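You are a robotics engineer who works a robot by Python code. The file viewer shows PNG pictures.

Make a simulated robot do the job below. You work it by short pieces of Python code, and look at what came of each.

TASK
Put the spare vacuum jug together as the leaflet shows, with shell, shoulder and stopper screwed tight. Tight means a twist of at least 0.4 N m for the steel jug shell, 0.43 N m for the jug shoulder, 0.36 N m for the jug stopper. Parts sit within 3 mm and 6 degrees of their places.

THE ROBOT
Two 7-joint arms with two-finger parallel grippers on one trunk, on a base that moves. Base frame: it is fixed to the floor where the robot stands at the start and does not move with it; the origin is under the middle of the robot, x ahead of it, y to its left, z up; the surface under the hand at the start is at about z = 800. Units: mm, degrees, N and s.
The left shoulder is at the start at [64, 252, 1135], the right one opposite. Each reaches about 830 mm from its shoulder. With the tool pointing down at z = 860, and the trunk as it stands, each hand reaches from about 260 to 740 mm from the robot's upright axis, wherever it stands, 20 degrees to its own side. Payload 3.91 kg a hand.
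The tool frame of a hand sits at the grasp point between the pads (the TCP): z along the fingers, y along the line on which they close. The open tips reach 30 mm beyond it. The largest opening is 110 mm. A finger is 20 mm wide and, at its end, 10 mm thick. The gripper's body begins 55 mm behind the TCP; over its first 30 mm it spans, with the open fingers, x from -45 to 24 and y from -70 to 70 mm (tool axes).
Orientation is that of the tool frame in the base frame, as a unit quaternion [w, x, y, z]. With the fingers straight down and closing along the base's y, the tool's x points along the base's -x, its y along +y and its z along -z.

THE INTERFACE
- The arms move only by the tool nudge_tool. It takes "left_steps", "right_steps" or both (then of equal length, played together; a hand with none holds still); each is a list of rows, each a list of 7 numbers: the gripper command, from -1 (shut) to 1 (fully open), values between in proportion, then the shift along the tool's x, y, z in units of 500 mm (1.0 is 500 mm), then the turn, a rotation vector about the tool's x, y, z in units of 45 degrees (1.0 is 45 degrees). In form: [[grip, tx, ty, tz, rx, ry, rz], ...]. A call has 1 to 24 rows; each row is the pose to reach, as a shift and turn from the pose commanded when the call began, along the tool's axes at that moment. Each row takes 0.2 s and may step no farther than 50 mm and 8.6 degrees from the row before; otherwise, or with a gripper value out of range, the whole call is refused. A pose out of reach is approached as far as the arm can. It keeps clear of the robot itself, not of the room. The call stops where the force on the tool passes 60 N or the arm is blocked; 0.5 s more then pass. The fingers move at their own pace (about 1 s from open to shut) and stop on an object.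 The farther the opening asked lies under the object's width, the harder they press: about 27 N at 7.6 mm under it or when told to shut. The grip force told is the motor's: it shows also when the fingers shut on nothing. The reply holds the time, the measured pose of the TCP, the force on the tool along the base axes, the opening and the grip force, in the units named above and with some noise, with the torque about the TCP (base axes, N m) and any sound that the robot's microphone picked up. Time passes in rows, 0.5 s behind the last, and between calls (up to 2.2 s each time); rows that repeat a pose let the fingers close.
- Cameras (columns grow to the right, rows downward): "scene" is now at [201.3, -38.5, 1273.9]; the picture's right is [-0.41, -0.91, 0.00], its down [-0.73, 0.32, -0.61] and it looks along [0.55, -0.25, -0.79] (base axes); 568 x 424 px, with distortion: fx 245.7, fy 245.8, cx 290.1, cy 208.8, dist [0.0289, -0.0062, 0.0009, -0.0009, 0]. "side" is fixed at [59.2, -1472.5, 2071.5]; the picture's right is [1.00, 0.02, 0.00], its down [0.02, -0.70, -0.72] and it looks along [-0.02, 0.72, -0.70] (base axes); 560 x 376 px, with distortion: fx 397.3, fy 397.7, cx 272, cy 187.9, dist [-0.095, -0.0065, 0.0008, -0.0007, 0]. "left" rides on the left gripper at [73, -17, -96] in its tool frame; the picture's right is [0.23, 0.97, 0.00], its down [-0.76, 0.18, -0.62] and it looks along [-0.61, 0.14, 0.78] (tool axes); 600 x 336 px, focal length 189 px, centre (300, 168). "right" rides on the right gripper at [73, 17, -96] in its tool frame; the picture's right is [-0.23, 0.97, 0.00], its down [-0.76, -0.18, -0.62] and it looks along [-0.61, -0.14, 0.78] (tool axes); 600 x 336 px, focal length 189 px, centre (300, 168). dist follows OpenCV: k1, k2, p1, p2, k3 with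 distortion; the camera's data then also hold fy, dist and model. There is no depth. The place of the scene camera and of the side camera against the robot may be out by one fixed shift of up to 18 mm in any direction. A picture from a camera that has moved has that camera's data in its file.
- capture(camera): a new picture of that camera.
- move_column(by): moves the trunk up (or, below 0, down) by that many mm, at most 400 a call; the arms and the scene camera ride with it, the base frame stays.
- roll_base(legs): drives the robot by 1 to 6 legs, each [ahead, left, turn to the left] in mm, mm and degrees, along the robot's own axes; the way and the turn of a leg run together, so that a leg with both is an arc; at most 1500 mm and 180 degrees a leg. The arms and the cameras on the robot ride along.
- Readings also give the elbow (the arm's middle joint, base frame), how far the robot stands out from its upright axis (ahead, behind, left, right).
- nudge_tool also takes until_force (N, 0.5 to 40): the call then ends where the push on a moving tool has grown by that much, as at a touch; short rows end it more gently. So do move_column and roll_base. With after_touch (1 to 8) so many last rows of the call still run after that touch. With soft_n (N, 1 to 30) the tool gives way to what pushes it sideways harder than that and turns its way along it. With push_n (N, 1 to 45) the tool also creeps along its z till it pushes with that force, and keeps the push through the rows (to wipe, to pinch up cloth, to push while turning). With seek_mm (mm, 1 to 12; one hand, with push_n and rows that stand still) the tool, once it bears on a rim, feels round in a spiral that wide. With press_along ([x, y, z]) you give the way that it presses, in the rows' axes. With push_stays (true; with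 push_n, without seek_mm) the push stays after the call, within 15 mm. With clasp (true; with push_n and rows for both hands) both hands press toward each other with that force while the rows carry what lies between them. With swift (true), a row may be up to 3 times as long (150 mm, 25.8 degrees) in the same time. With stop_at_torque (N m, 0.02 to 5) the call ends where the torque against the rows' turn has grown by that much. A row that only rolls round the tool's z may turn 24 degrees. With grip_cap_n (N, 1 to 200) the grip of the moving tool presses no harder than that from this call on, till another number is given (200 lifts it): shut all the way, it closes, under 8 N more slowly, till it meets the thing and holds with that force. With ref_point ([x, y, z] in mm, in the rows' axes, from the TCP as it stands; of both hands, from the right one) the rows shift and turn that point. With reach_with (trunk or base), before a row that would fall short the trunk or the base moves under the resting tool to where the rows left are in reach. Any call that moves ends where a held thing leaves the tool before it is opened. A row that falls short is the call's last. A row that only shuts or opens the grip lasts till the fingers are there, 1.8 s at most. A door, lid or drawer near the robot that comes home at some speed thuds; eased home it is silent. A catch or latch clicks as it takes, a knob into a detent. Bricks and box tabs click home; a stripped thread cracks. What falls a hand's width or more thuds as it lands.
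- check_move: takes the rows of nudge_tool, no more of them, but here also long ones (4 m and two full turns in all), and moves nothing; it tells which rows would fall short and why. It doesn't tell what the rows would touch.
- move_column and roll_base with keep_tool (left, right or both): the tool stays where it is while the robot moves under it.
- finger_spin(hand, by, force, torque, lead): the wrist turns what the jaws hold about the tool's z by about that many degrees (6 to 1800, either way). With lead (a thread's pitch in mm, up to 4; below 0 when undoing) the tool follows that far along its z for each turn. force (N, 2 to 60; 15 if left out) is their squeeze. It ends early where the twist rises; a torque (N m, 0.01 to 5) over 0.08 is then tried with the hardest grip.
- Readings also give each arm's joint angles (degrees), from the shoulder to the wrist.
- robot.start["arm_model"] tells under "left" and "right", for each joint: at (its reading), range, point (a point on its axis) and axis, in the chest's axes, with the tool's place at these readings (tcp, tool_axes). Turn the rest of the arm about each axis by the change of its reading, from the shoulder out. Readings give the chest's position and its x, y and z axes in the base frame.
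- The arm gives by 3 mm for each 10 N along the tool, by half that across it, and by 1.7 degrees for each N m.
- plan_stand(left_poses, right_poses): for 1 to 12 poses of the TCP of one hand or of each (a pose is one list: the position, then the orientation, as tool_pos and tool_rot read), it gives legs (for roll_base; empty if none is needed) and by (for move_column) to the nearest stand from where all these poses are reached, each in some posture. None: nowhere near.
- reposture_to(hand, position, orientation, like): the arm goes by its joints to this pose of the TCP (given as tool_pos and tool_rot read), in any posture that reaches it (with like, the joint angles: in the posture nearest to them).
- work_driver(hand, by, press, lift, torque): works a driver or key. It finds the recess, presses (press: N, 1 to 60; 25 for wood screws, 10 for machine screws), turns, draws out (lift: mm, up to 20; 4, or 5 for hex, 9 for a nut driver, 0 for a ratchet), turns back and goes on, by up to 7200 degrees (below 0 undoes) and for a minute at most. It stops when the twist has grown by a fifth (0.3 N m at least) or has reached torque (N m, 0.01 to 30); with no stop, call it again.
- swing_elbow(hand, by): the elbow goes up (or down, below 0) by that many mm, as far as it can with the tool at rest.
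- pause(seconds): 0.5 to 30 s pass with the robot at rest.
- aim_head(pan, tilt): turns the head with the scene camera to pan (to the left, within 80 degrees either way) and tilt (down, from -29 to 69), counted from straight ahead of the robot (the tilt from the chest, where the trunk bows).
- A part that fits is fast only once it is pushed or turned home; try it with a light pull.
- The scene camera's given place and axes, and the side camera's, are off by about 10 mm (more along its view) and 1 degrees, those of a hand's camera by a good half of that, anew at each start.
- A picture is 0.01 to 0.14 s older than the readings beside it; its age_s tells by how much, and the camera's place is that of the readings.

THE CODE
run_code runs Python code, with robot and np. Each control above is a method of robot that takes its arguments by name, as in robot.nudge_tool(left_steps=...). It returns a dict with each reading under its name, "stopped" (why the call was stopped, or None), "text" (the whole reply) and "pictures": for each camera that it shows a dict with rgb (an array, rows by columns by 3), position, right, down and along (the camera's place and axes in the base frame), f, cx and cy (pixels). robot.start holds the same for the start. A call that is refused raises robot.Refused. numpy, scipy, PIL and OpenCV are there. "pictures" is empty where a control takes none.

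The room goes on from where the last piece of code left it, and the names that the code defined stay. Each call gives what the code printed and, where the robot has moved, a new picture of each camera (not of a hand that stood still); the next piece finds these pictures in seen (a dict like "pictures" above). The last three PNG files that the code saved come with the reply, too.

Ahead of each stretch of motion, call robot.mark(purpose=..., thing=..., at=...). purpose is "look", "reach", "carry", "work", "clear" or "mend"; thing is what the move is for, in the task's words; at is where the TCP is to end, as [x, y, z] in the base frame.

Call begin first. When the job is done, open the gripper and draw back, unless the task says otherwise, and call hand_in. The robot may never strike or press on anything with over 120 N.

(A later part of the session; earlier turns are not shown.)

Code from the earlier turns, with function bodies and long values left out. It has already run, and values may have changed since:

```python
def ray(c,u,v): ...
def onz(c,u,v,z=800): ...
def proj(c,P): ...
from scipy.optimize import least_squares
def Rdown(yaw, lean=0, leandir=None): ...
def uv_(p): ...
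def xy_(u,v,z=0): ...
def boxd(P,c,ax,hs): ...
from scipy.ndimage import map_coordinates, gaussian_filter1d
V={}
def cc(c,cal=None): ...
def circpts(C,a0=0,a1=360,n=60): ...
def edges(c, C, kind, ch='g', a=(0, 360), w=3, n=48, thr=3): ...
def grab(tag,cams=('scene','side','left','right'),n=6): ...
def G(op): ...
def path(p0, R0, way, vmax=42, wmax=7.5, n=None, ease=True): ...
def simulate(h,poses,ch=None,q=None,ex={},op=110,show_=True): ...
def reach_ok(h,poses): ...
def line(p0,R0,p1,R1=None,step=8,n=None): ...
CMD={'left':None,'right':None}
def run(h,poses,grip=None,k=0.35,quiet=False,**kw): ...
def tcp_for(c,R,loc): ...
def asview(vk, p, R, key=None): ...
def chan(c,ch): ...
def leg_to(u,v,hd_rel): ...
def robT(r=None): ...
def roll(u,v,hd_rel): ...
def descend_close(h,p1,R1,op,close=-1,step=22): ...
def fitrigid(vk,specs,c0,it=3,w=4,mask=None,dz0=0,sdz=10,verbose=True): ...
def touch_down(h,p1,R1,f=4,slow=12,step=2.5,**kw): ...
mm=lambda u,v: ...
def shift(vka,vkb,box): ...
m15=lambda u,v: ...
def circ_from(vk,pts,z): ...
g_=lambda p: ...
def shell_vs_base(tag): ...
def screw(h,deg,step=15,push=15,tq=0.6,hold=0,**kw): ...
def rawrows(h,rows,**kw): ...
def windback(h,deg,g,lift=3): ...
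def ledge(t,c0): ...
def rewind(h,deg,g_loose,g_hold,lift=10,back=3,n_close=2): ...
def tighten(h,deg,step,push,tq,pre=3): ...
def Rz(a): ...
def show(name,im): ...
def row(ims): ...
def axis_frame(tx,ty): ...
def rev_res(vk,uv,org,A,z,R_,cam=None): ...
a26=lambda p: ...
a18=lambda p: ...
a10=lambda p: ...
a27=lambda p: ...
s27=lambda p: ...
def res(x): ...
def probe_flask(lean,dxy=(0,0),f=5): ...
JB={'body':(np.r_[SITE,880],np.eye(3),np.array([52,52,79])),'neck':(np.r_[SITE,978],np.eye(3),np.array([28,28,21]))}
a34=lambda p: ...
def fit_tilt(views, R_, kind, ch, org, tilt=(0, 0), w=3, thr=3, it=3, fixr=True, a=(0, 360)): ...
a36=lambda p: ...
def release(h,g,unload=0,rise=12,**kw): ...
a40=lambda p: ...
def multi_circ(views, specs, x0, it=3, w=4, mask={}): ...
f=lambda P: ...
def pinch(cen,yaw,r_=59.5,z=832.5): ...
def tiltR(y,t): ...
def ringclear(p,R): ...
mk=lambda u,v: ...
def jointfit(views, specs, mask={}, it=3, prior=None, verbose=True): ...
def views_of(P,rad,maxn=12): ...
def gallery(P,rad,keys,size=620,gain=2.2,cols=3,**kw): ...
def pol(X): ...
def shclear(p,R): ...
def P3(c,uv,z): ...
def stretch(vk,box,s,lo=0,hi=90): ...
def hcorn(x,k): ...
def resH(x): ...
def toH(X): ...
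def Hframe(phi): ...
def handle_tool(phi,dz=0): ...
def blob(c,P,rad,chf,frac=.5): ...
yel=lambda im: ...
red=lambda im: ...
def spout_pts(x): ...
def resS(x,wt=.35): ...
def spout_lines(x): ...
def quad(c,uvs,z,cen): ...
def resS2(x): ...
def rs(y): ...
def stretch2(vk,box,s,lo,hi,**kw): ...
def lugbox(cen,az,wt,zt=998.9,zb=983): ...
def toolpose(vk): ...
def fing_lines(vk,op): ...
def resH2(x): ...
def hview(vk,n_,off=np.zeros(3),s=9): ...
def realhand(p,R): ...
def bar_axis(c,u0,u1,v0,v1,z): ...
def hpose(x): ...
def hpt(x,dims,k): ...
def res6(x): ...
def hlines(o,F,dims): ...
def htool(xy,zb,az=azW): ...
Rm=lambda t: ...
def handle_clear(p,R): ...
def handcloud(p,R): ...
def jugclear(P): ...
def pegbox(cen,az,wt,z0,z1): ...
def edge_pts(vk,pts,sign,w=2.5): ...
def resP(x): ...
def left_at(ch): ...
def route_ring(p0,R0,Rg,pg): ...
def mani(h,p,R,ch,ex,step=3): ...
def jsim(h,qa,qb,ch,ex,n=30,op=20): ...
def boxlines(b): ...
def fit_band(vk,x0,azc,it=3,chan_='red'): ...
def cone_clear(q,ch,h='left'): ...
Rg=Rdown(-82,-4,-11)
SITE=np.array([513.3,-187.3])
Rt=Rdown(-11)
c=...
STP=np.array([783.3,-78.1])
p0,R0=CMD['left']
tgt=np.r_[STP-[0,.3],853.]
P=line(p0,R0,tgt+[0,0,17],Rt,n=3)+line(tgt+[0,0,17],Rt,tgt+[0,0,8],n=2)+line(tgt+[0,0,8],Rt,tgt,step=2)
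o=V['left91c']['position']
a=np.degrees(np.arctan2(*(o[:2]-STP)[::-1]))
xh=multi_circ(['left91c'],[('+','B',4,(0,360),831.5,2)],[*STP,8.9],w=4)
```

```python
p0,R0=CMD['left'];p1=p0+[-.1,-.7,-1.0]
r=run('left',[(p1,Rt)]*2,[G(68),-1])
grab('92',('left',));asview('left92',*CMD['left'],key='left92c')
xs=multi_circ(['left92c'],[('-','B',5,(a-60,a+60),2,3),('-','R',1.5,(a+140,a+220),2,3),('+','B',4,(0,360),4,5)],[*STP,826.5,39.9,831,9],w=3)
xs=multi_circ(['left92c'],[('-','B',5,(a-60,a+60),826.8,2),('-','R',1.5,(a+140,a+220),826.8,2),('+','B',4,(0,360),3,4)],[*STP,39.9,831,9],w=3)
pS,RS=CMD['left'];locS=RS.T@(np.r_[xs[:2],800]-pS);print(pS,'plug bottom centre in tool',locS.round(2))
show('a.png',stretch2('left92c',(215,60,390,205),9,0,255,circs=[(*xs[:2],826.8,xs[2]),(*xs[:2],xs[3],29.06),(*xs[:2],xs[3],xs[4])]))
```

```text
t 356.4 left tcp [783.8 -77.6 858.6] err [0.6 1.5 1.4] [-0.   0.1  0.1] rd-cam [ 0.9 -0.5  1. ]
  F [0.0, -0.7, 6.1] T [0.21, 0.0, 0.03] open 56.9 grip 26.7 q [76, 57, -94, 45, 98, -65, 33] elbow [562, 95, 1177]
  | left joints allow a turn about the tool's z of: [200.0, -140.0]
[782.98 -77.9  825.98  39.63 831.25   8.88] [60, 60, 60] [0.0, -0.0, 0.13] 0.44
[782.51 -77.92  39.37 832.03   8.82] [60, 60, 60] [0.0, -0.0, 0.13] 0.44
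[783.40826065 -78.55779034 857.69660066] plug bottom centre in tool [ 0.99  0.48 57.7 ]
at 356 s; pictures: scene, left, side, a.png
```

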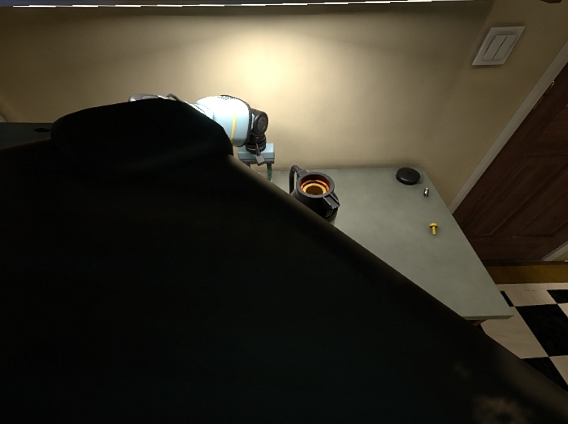

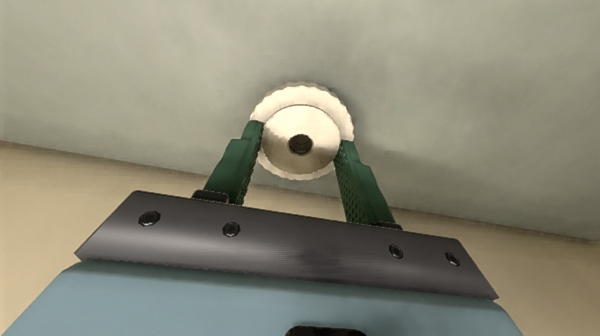

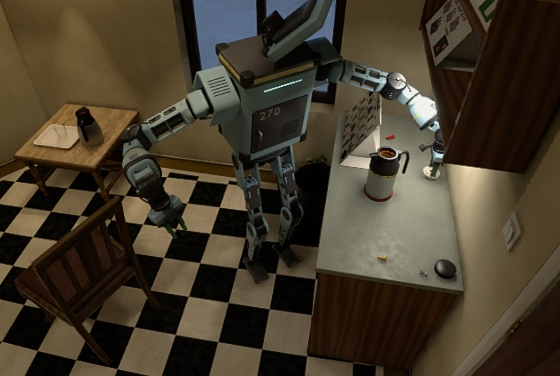

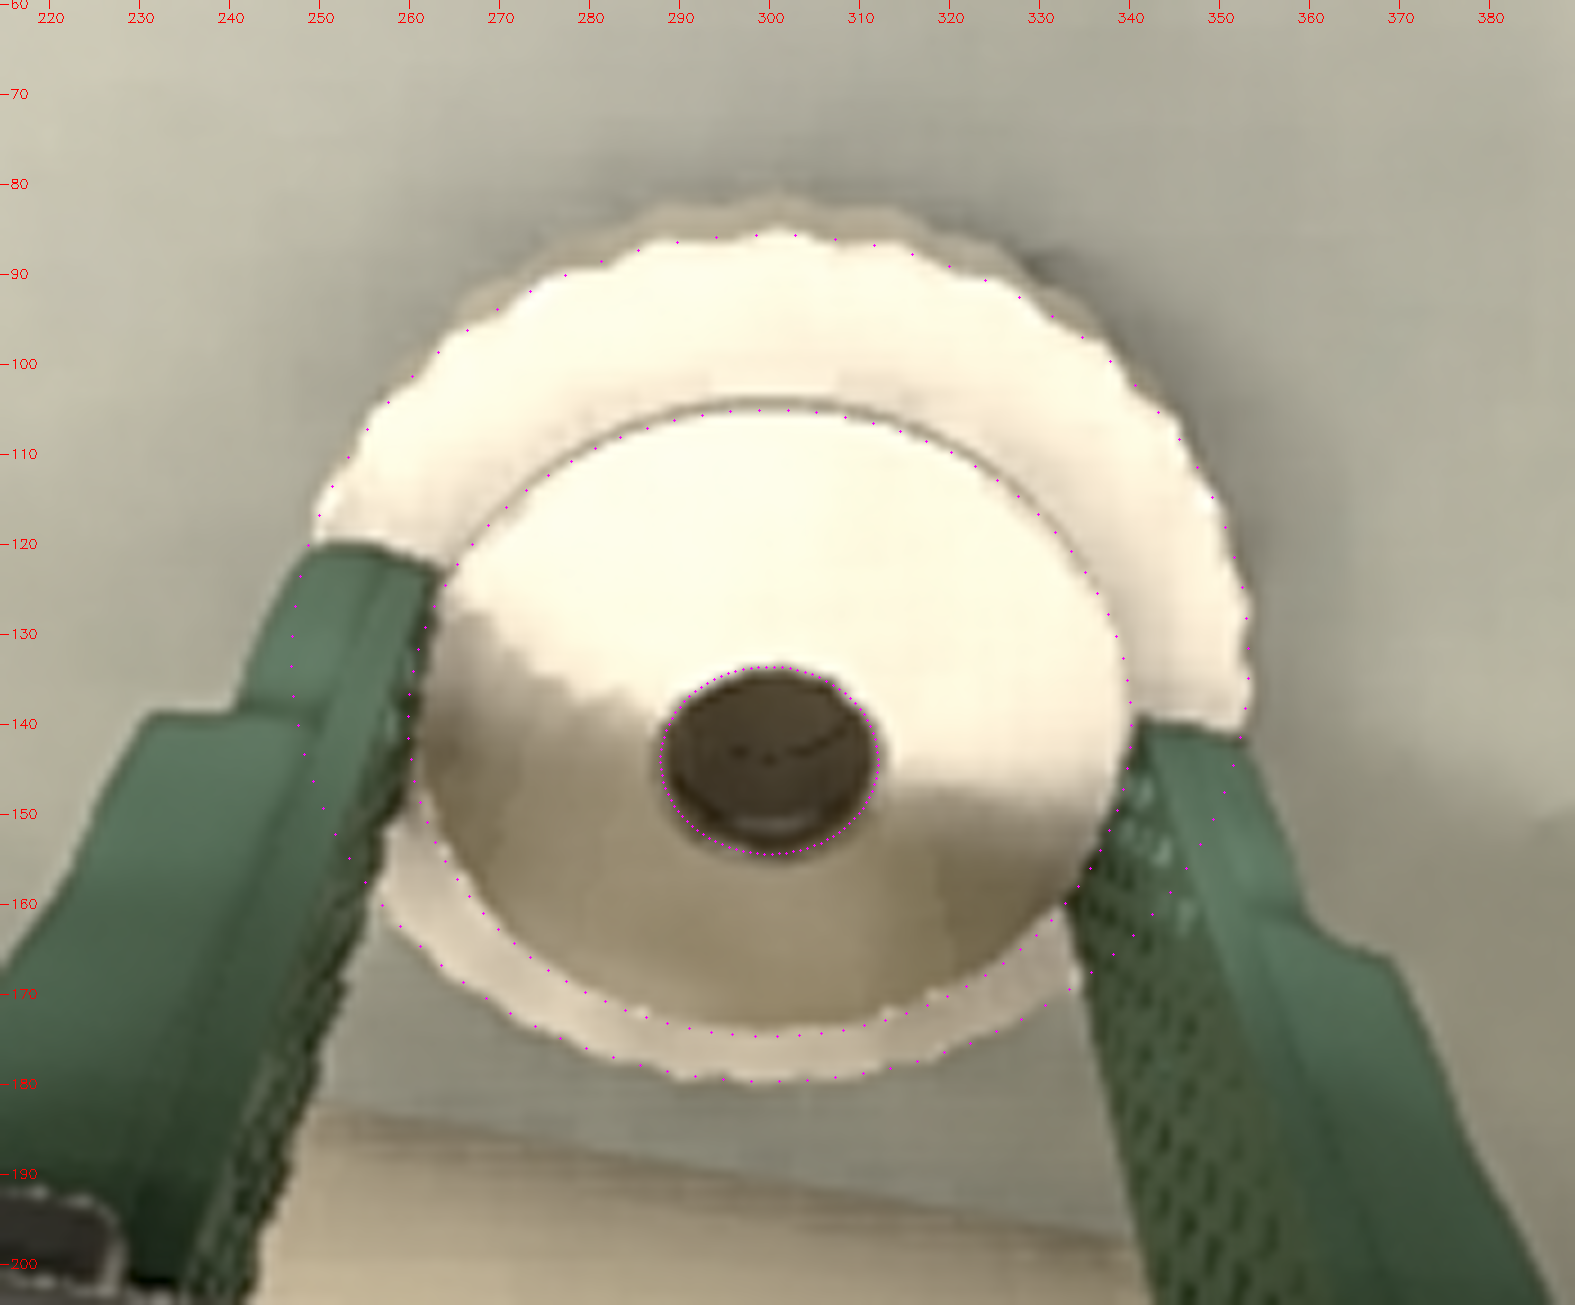

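```python
locS=np.array([.55,.55,57.7]);p0,R0=CMD['left'];Rj=Rdown(58)
pj=tcp_for(np.r_[SITE,1039],Rj,locS)
PS=path(p0,R0,[(p0+[-3,1,28],Rt),(xy_(375,628,985),Rdown(10)),(xy_(268,585,1078),Rdown(35)),(xy_(232,505,1102),Rdown(50)),(pj,Rj)],vmax=36,wmax=8)
q=simulate('left',PS,ex=JB,op=57)
for p,R in PS:
    b=p+R@locS;print(np.r_[uv_(b),b[2]].round().astype(int).tolist(),round(min(boxd(b+40*np.array([np.cos(t),np.sin(t),0]),*JB[k]) for t in np.arange(0,6.3,.3) for k in JB)),end=' | ')
print(reach_ok('left',PS))
# calibrate circles on the shoulder that stay visible under the stopper
for vk,c0 in (('left86c',[513.8,-188.5]),('left87c',[512.7,-187.3])):
    o=V[vk]['position'];a=np.degrees(np.arctan2(*(o[:2]-SITE)[::-1]));c=cc(V[vk])
    for nm,z,r_,kind,chn,an,thr in [('rim',1026,43.1,'-','g',(a-40,a+40),1.5),('crease',1006,43.3,'-','lg',(a-40,a+40),.02),('cone',968,61.5,'+','g',(a+30,a+65),3),('coneL',968,61.5,'+','g',(a-65,a-30),3)]:
        uv=edges(c,[*c0,z,r_],kind,chn,a=an,w=4,thr=thr);X=np.array([onz(c,u,v,z) for u,v in uv]);rr=np.linalg.norm(X[:,:2]-c0,axis=1);print(vk,nm,len(uv),np.median(rr).round(2),rr.std().round(2))
```

```text
rows 14 end q [101.  63. -88. 112.  93. -94. 164.] elbow [ 572.  115. 1264.] {'leaflet': (35, 9), 'cabinet': (26, 8), 'wall': (33, 0), 'counter': (49, 0), 'body': (84, 7), 'neck': (36, 13), 'handle': (43, 7), 'spout': (38, 13)}
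[465, 619, 821] 149 | [452, 622, 854] 129 | [429, 626, 880] 110 | [402, 630, 903] 94 | [375, 628, 927] 79 | [350, 622, 951] 63 | [324, 613, 975] 50 | [299, 603, 997] 42 | [273, 589, 1017] 40 | [252, 565, 1032] 19 | [239, 533, 1041] 10 | [230, 499, 1044] 13 | [225, 472, 1042] 11 | [223, 460, 1039] 7 | True
left86c rim 45 42.58 1.03
left86c crease 48 44.22 0.16
left86c cone 48 61.32 0.29
left86c coneL 48 60.56 0.25
left87c rim 45 42.63 0.96
left87c crease 47 44.15 0.17
left87c cone 48 61.25 0.17
left87c coneL 48 60.45 0.22
at 356 s; pictures: scene, side
```

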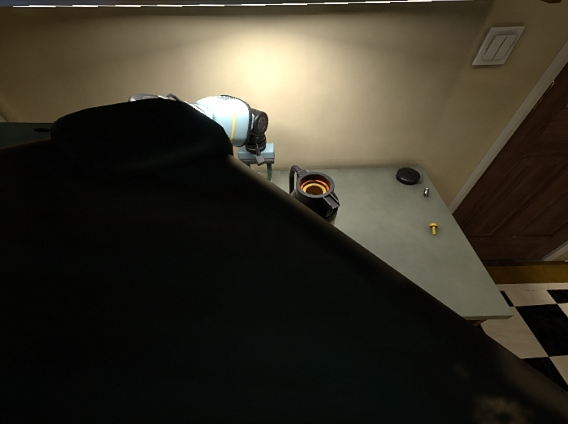

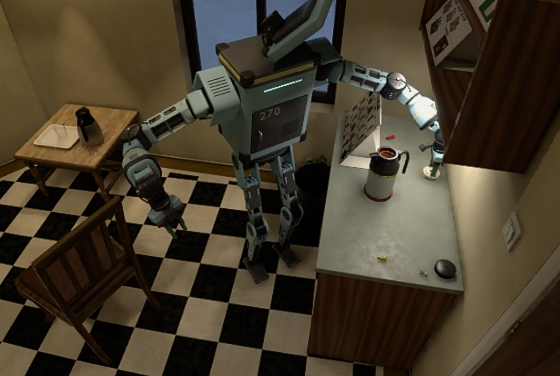

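```python
Rj=Rdown(55);pj=tcp_for(np.r_[SITE,1039],Rj,locS)
PS=path(p0,R0,[(p0+[-3,1,28],Rt),(xy_(375,628,985),Rdown(10)),(xy_(266,585,1081),Rdown(33)),(xy_(232,505,1106),Rdown(48)),(pj,Rj)],vmax=33,wmax=8)
robot.mark(purpose='carry',thing='jug stopper',at=[*SITE,1074])
r=run('left',PS)
grab('93',('left','scene'));asview('left93',*CMD['left'],key='left93c')
print(shift('left92','left93',(284,130,316,158)))
show('a.png',stretch2('left93c',(205,25,400,195),8,0,200,circs=[(*SITE,1026,43.1),(*SITE,1006,44.2),(*SITE,968,60.9)]))
```

```text
t 360.1 left tcp [ 513.4 -187.9 1097.2] err [-0.6 -0.7  0.5] [-0.3  0.2 -0.4] rd-cam [-0.4  0.5  0.1]
  F [-0.9, -0.2, 0.5] T [0.04, -0.01, 0.01] open 56.9 grip 27.3 q [99, 63, -85, 112, 92, -94, 161] elbow [572, 112, 1262]
  | left joints allow a turn about the tool's z of: [330.0, -10.0]
[-0.13 -0.91]
at 360 s; pictures: scene, left, side, a.png
```

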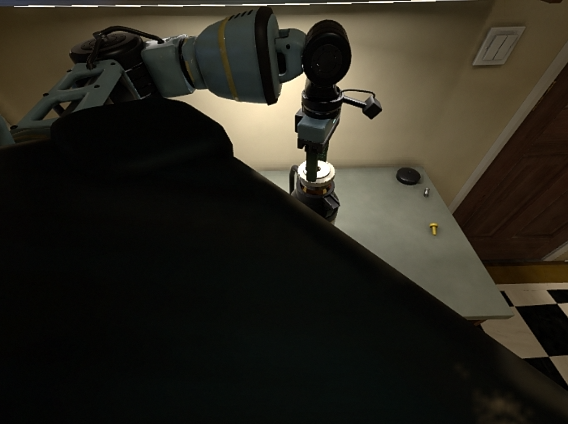

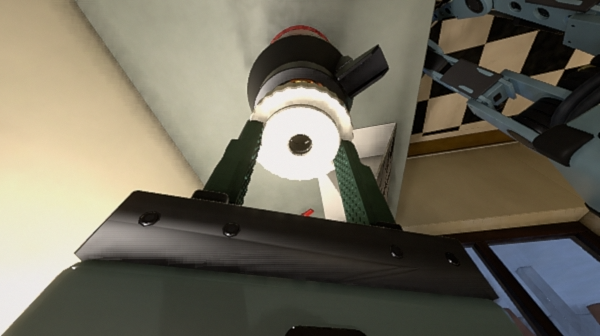

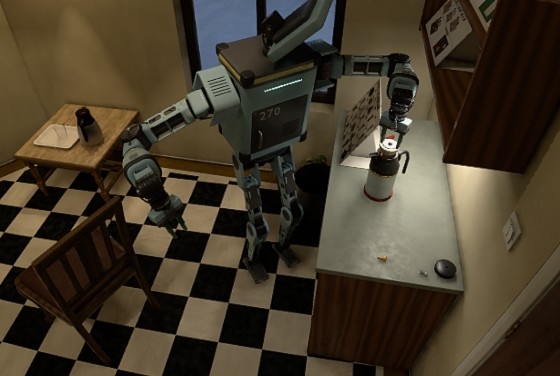

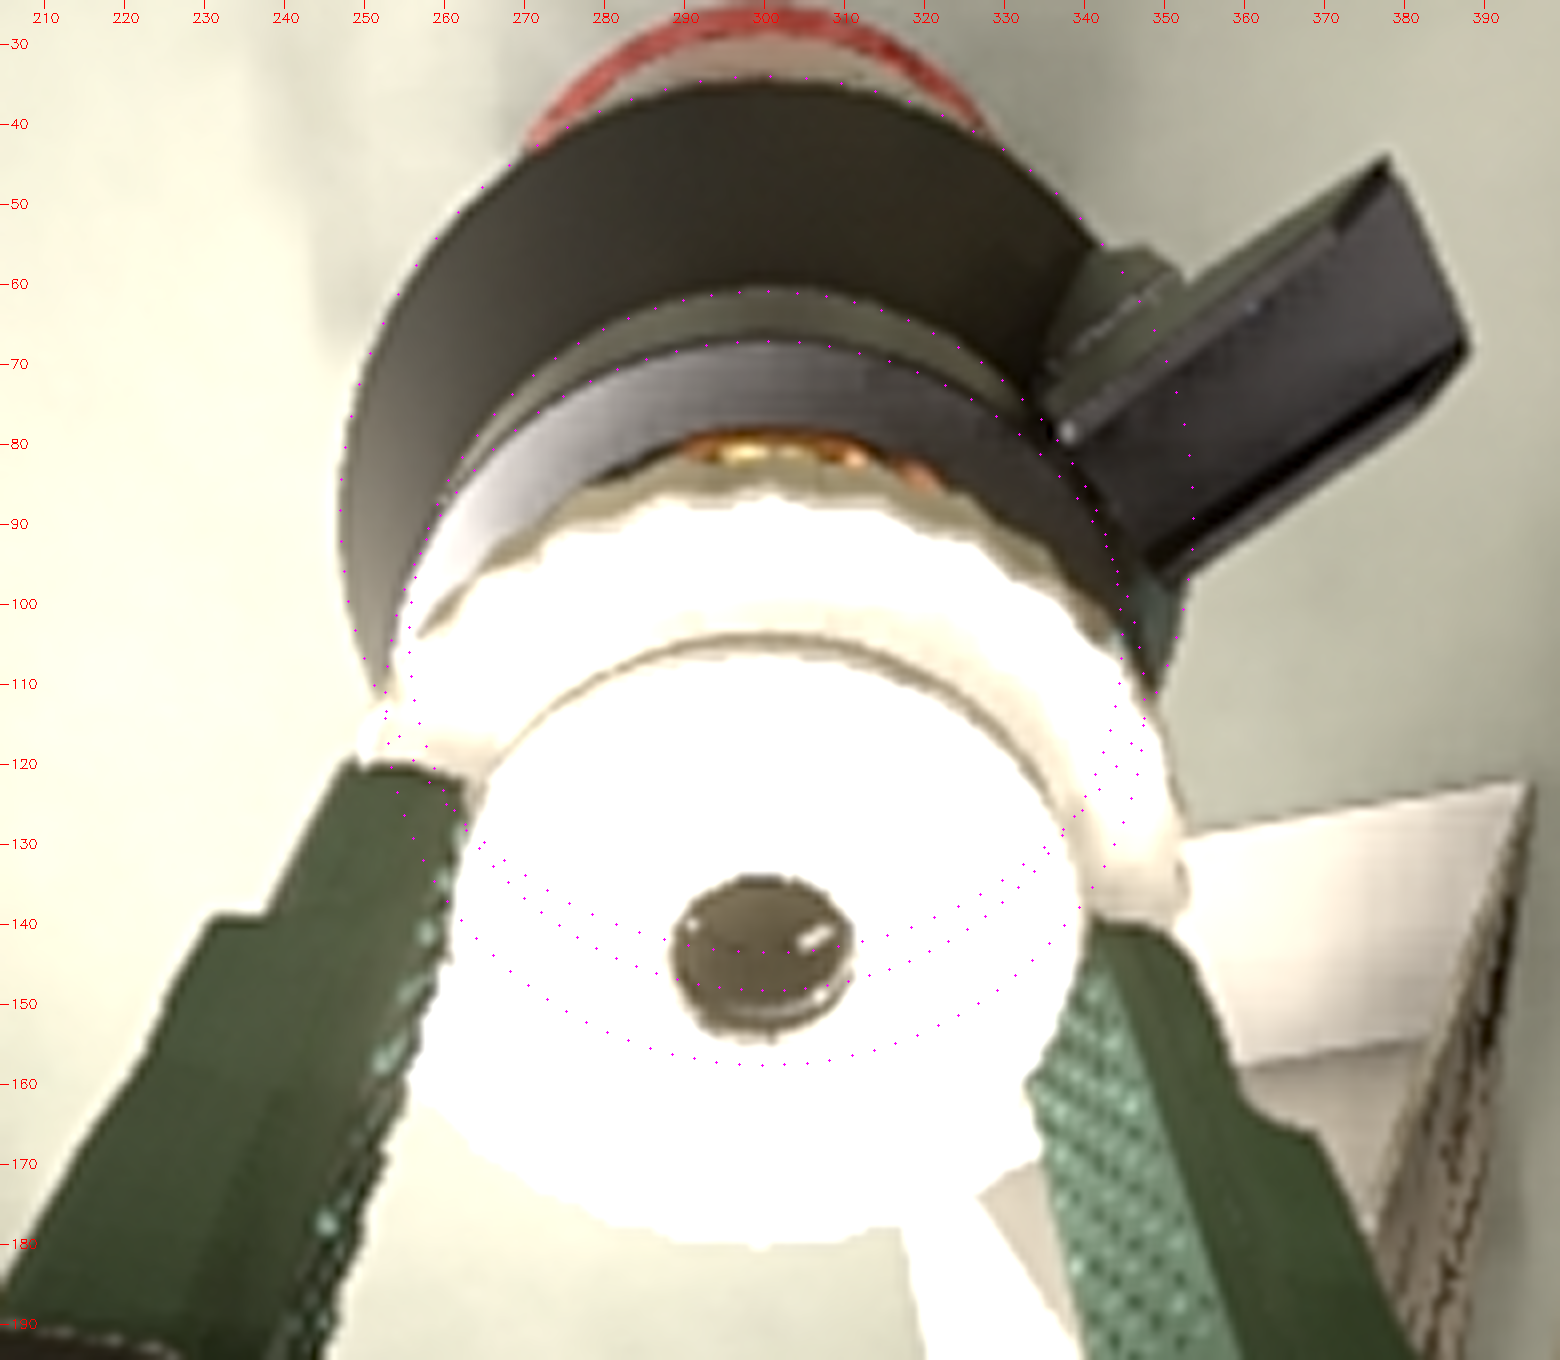

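```python
o=V['left93c']['position'];a=np.degrees(np.arctan2(*(o[:2]-SITE)[::-1]))
x=fitrigid('left93c',[[1006,44.2,'-','lg',(a-35,a+30),.02],[968,61.3,'+','g',(a+28,a+100),3],[968,60.5,'+','g',(a-100,a-70),3],[1026,43.1,'-','g',(a+10,a+60),3]],SITE,sdz=.01,w=2)
p0,R0=CMD['left'];cur=p0+R0@locS;print(cur.round(2),x[:2]-cur[:2])
d=np.r_[np.clip(x[:2]-cur[:2],-1,1),0]
p1=p0+d
P=line(p0,R0,p1+[0,0,-9],Rj,n=2)+line(p1+[0,0,-9],Rj,p1+[0,0,-31],step=2.2)
r=run('left',P,until_force=5)
print('plug bottom',(CMD['left'][0]+CMD['left'][1]@locS).round(1))
grab('94',('left','scene'));asview('left94',*CMD['left'],key='left94c')
show('a.png',row([stretch2('left94c',(205,25,400,195),6,0,200,circs=[(*SITE,1026,43.1),(*SITE,1006,44.2),(*SITE,968,60.9)]),stretch2('scene94',(285,150,345,220),12,0,200)]))
```

```text
left93c centre [ 512.7  -187.18] dz 0.0 n [60, 60, 31, 60] mean res [0.27, 0.18, 0.19, -0.2] rms 0.38
[ 513.01 -187.67 1039.18] [-0.31027953  0.48491353]
t 362.6 left tcp [ 512.  -187.6 1074.3] err [-1.5 -0.6  8.4] [-0.2  0.3  0.1] rd-cam [1.3 0.6 1.9]
  F [-1.0, -2.4, -0.1] T [-0.06, 0.05, 0.0] open 56.4 grip 26.8 q [96, 63, -86, 112, 90, -92, 162] elbow [571, 113, 1250]
  | left joints allow a turn about the tool's z of: [330.0, -10.0]
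  | stopped in row 10 (left hand): the force on the tool changed by as much as was asked; the commanded pose now lies on the row's line, as far along as the tool got
plug bottom [ 512.8 -187.1 1016.5]
at 363 s; pictures: scene, left, side, a.png
```

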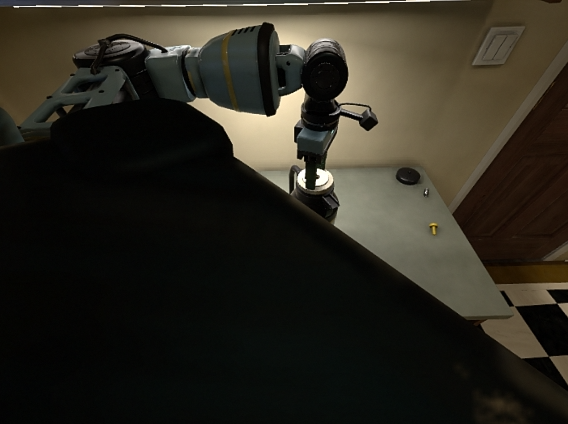

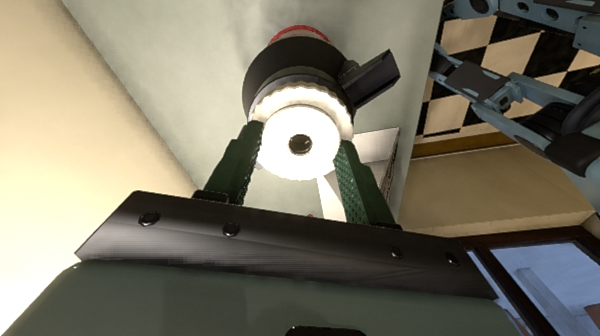

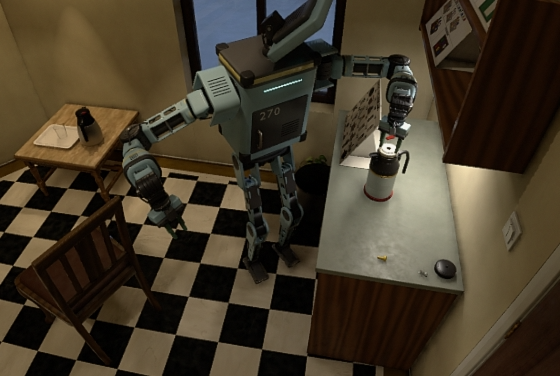

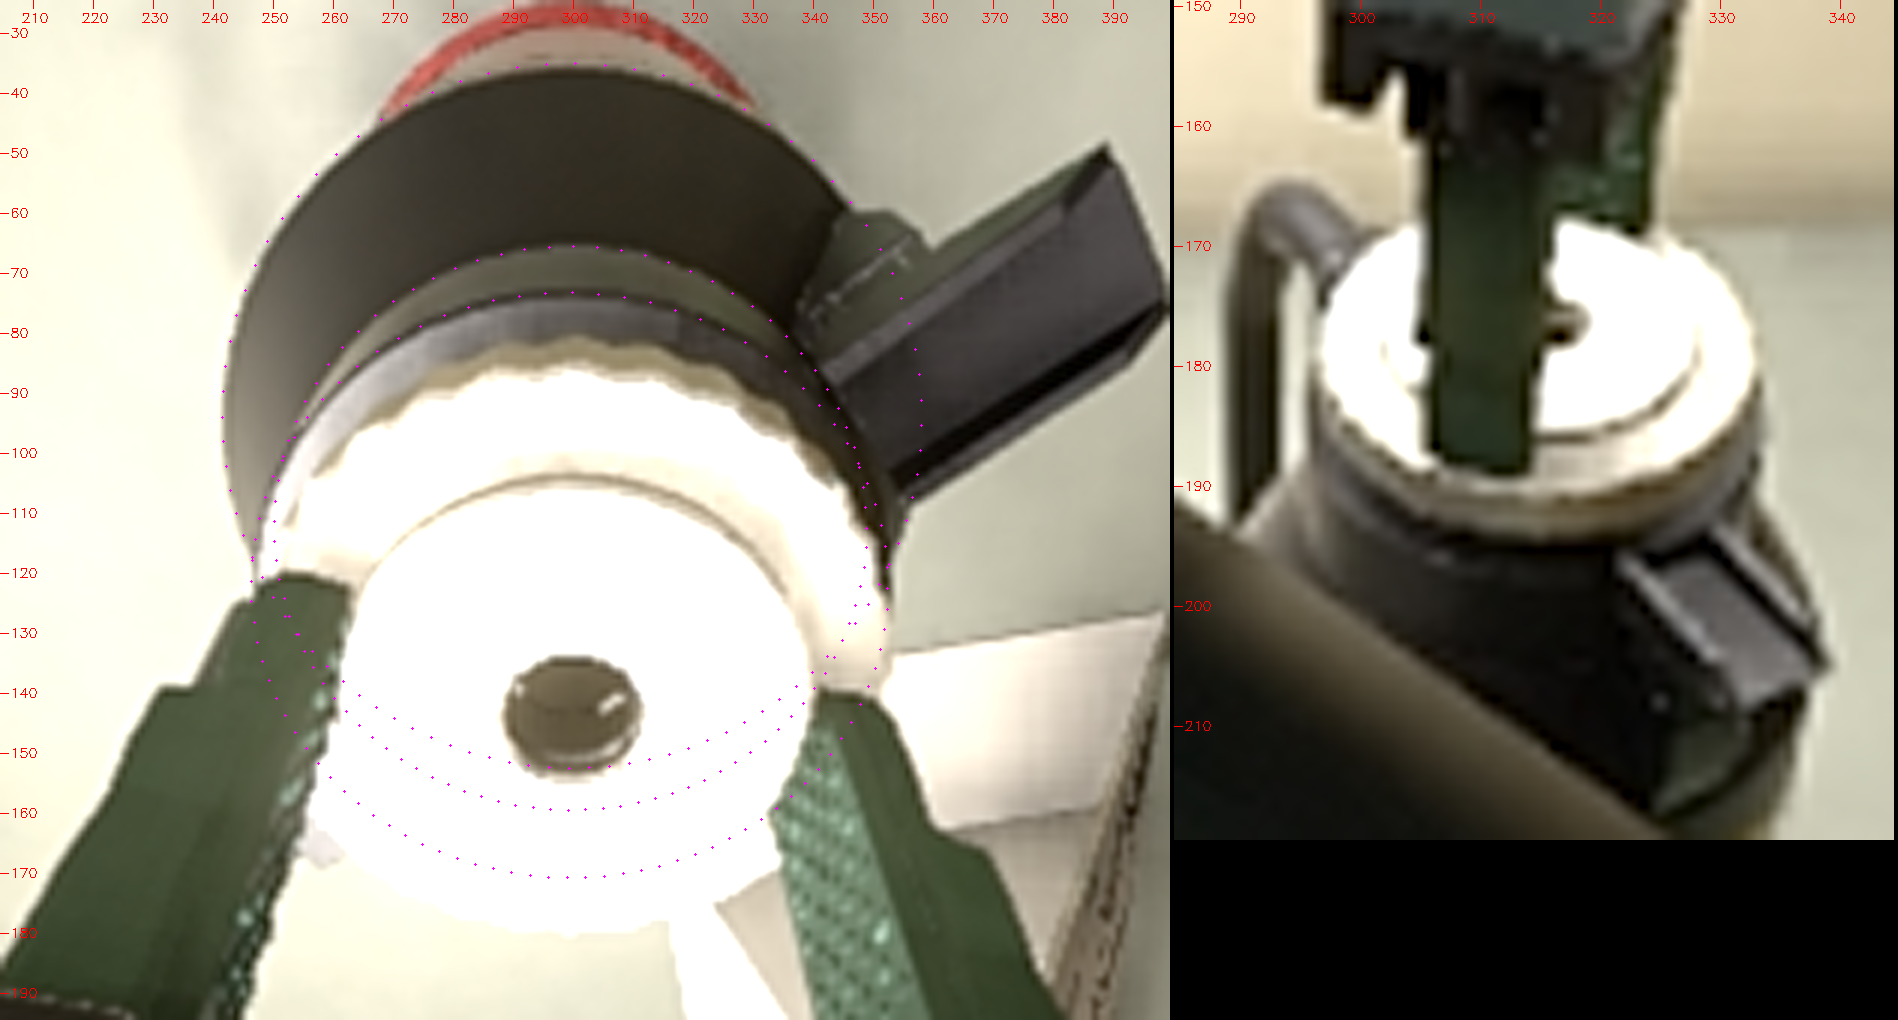

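```python
robot.mark(purpose='work',thing='jug stopper',at=[*SITE,1068])
r=screw('left',318,step=15,push=13,tq=0.28)
grab('95',('left','scene'));asview('left95',*CMD['left'],key='left95c')
show('a.png',row([stretch2('left95c',(205,25,400,195),6,0,200,circs=[(*SITE,1026,43.1),(*SITE,1006,44.2),(*SITE,968,60.9)]),stretch2('scene95',(285,150,345,220),12,0,200)]))
```

```text
t 367.4 tcp [ 513.4 -186.4 1071.2] dz -2.8 turned 317.9 yaw 97.2 tilt [ 0.1 -0.1]
  F [0.6, 0.8, 9.6] T [0.13, 0.09, 0.08] open 56.8 grip 26.5 q [88, 63, -76, 112, 87, -96, -156]
  | left joints allow a turn about the tool's z of: [10.0, -330.0]
at 367 s; pictures: scene, left, side, a.png
```

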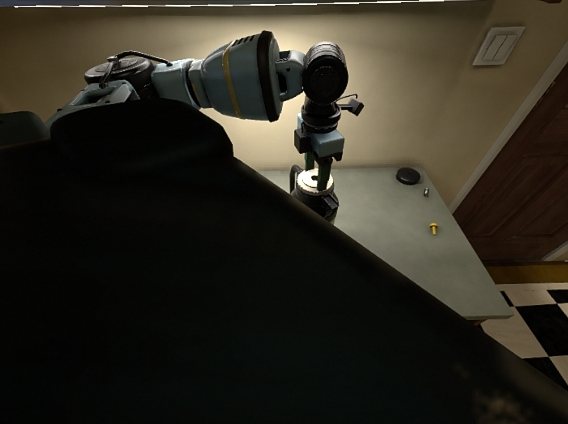

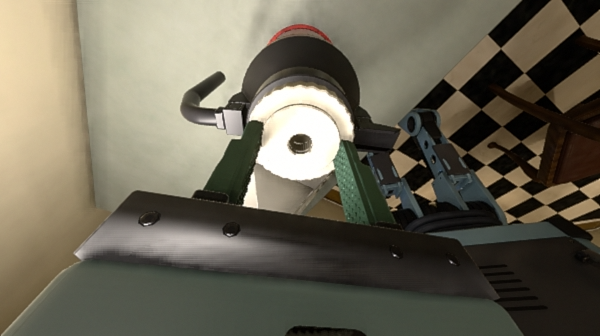

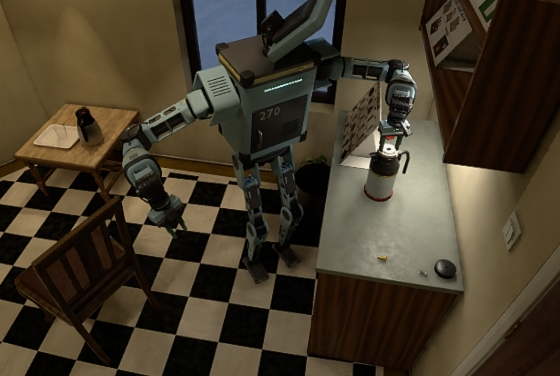

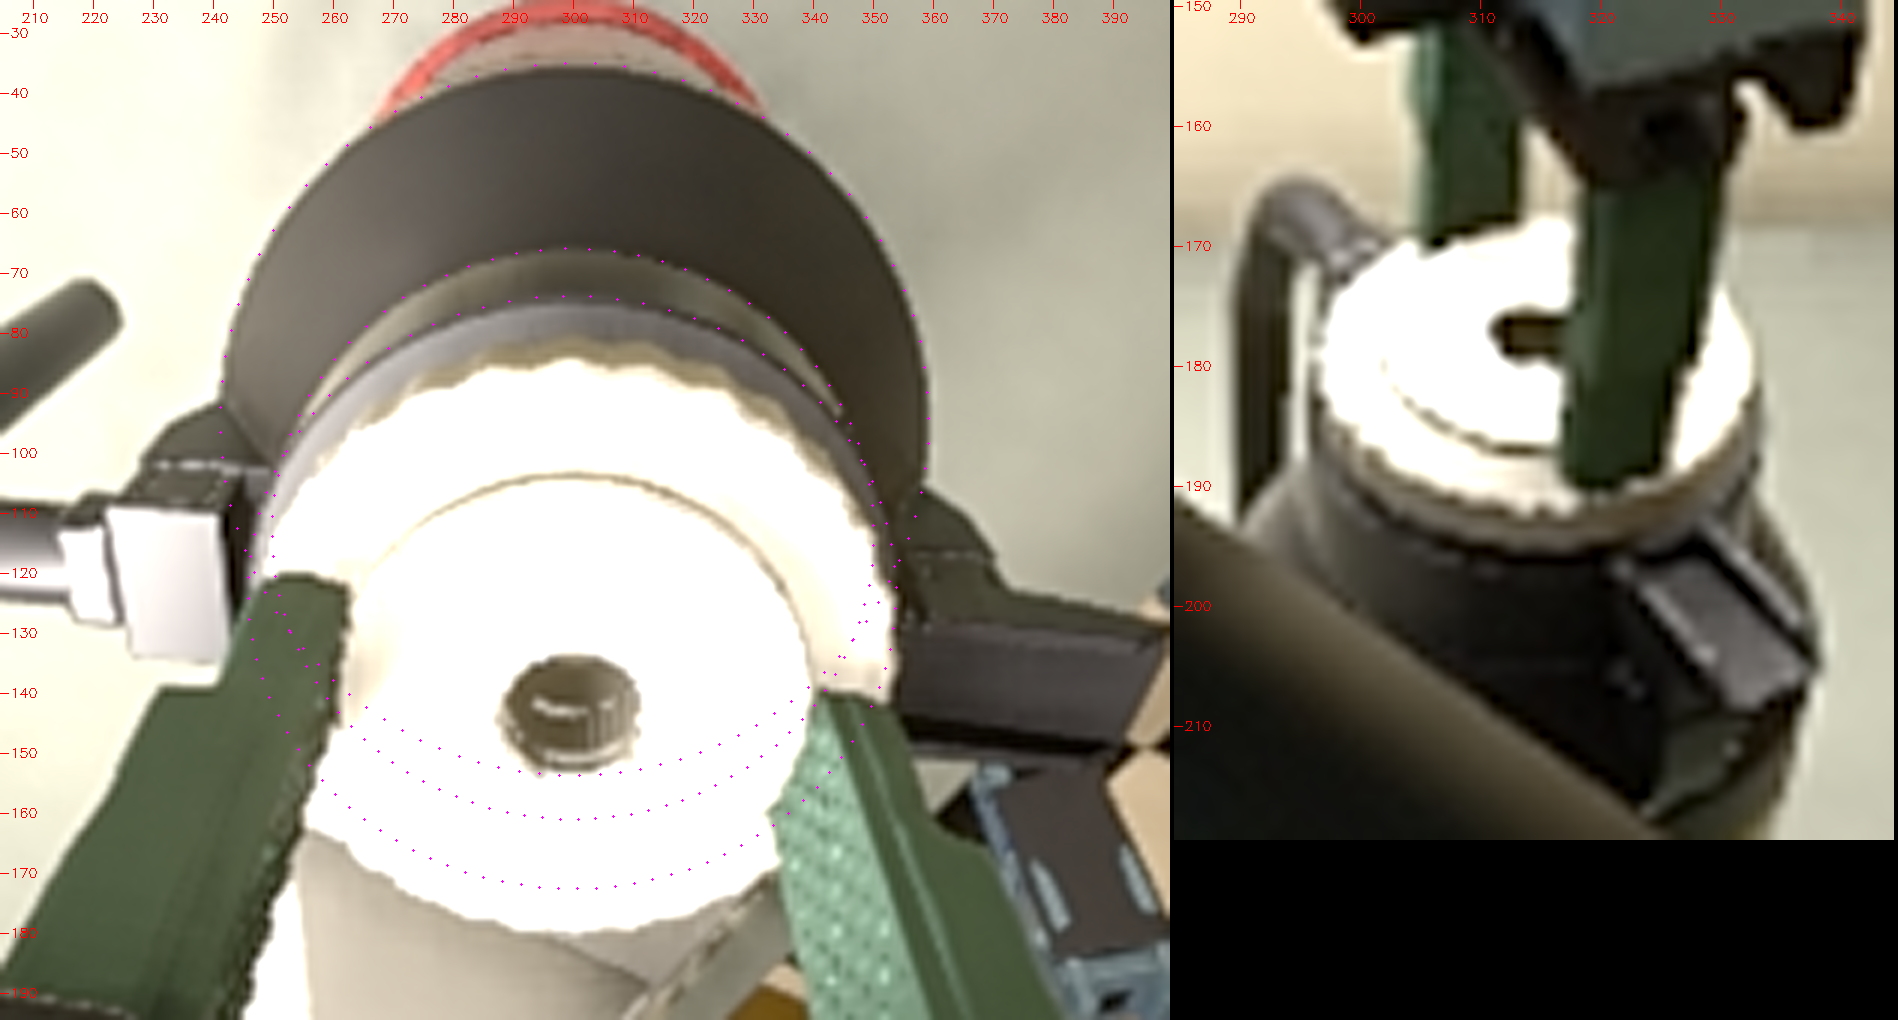

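```python
r=rewind('left',318,G(68),-1,lift=6.5,back=3.7)
grab('96',('left','scene'));asview('left96',*CMD['left'],key='left96c')
print(shift('left94','left96',(284,130,316,158)),shift('left94','left96',(345,45,400,110)))
show('a.png',row([stretch2('left96c',(205,25,400,195),6,0,200,circs=[(*SITE,1026,43.1),(*SITE,1006,44.2),(*SITE,968,60.9)]),stretch2('scene96',(285,150,345,220),12,0,200)]))
```

```text
t 371.6 tcp [ 513.  -186.6 1071.4] yaw 55.2 tilt [-0.1  0.1] F [0.4, 0.6, 7.2] T [0.07, 0.04, -0.06] open 58.0 grip 26.6 None
[ 0.11 -0.35] [3.23 2.39]
at 372 s; pictures: scene, left, side, a.png
```

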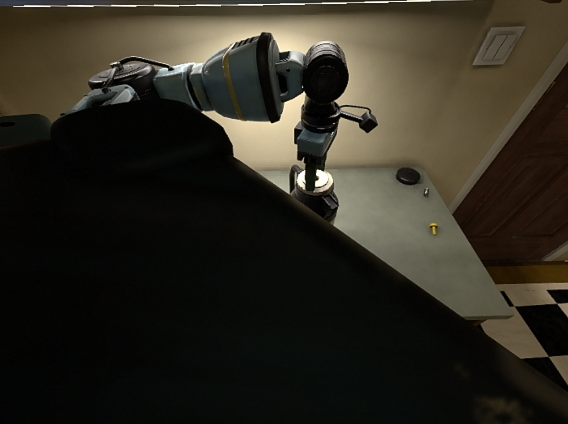

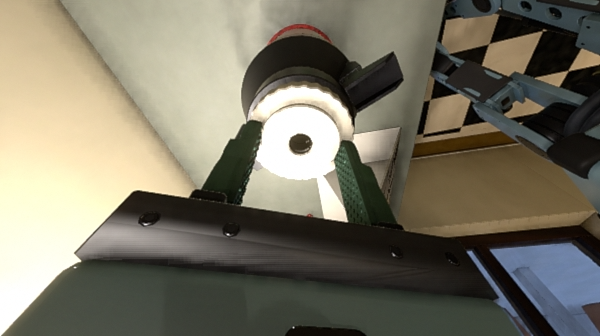

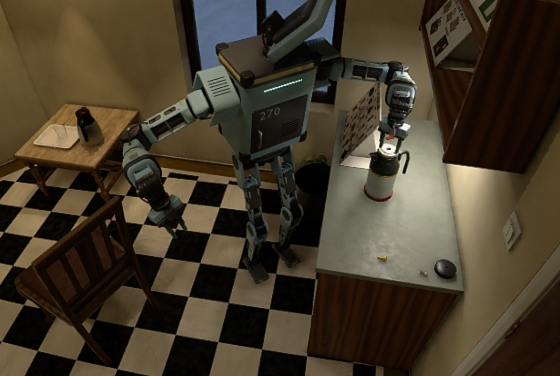

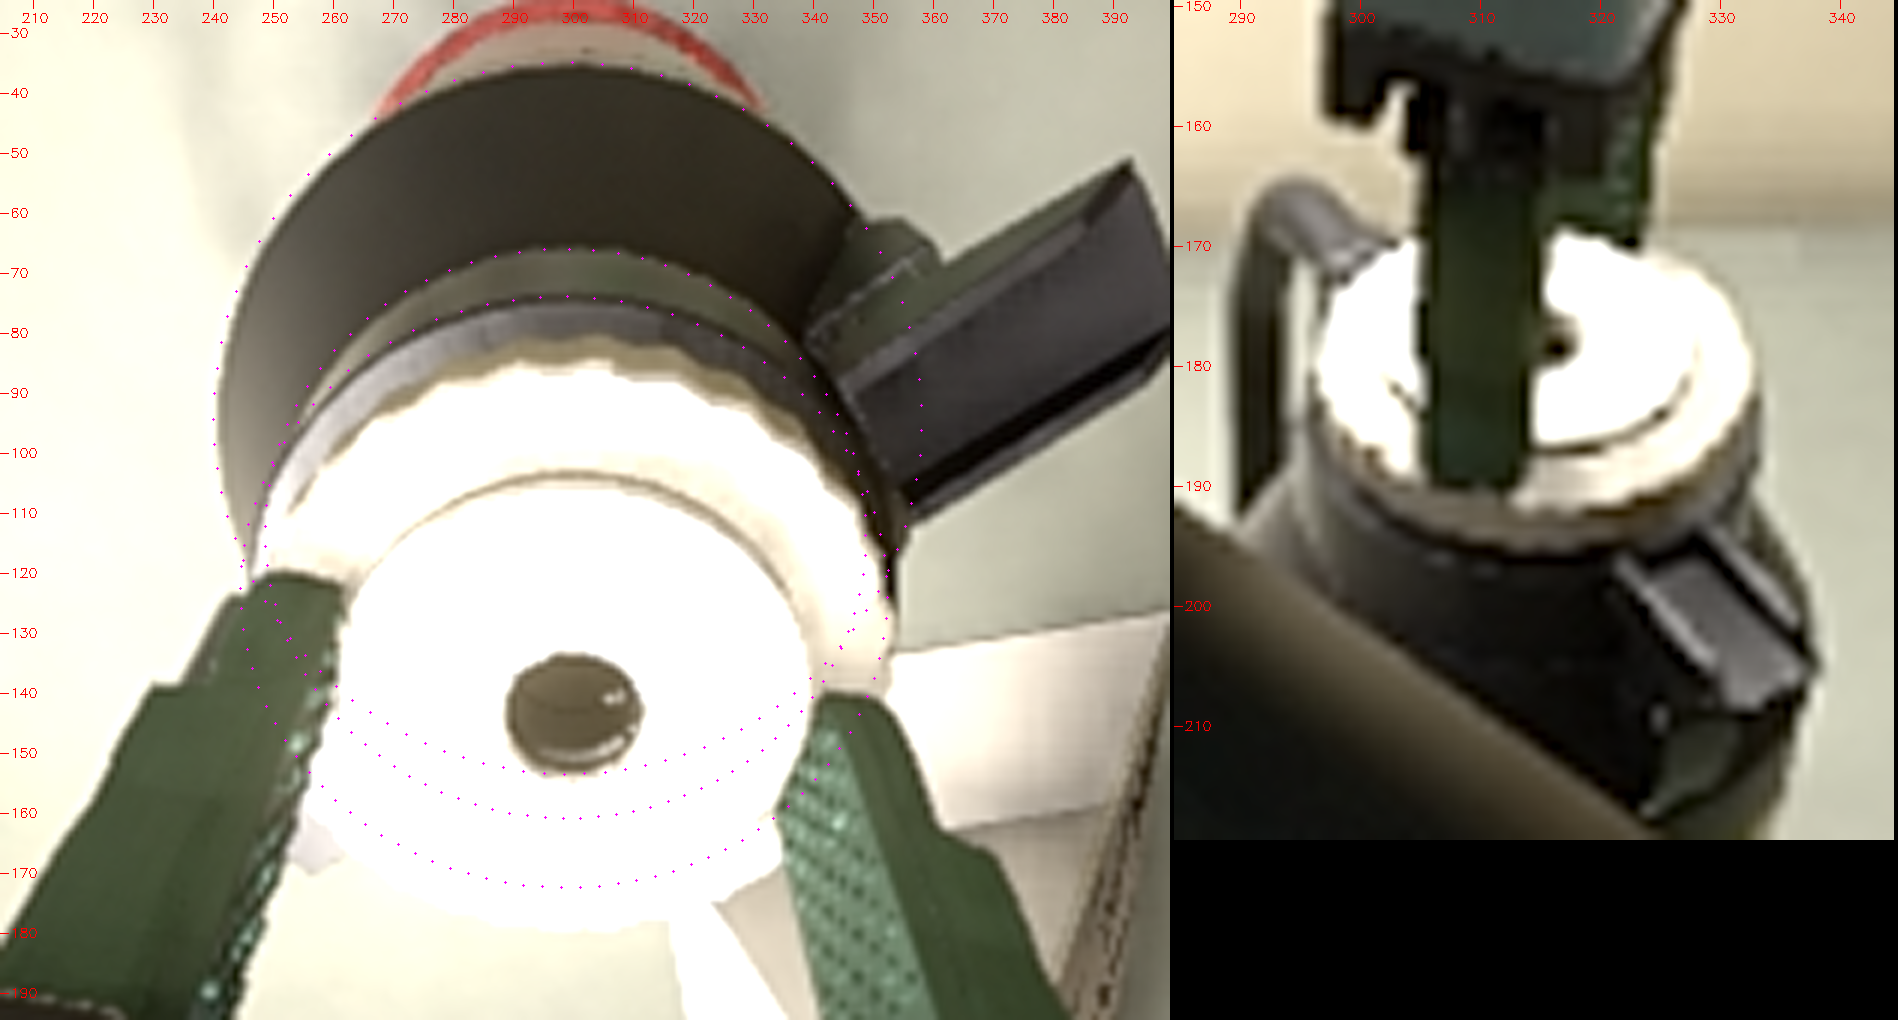

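```python
r=screw('left',312,step=13,push=18,tq=0.27)
grab('97',('left','scene'));asview('left97',*CMD['left'],key='left97c')
show('a.png',row([stretch2('left97c',(205,25,400,195),6,0,200,circs=[(*SITE,1026,43.1),(*SITE,1006,44.2),(*SITE,968,60.9)]),stretch2('scene97',(285,150,345,220),12,0,200)]))
```

```text
t 374.9 tcp [ 512.9 -187.7 1069. ] dz -3.6 turned 163.2 yaw -108.0 tilt [ 0.  -0.1]
  F [0.5, -0.8, 0.5] T [0.04, 0.02, -0.04] open 58.0 grip 26.7 q [82, 62, -69, 112, 86, -99, -2]
  | left joints allow a turn about the tool's z of: [170.0, -170.0]
  | stopped in row 14 (left hand): the torque grew by the amount asked; the commanded pose is now the measured one
at 375 s; pictures: scene, left, side, a.png
```

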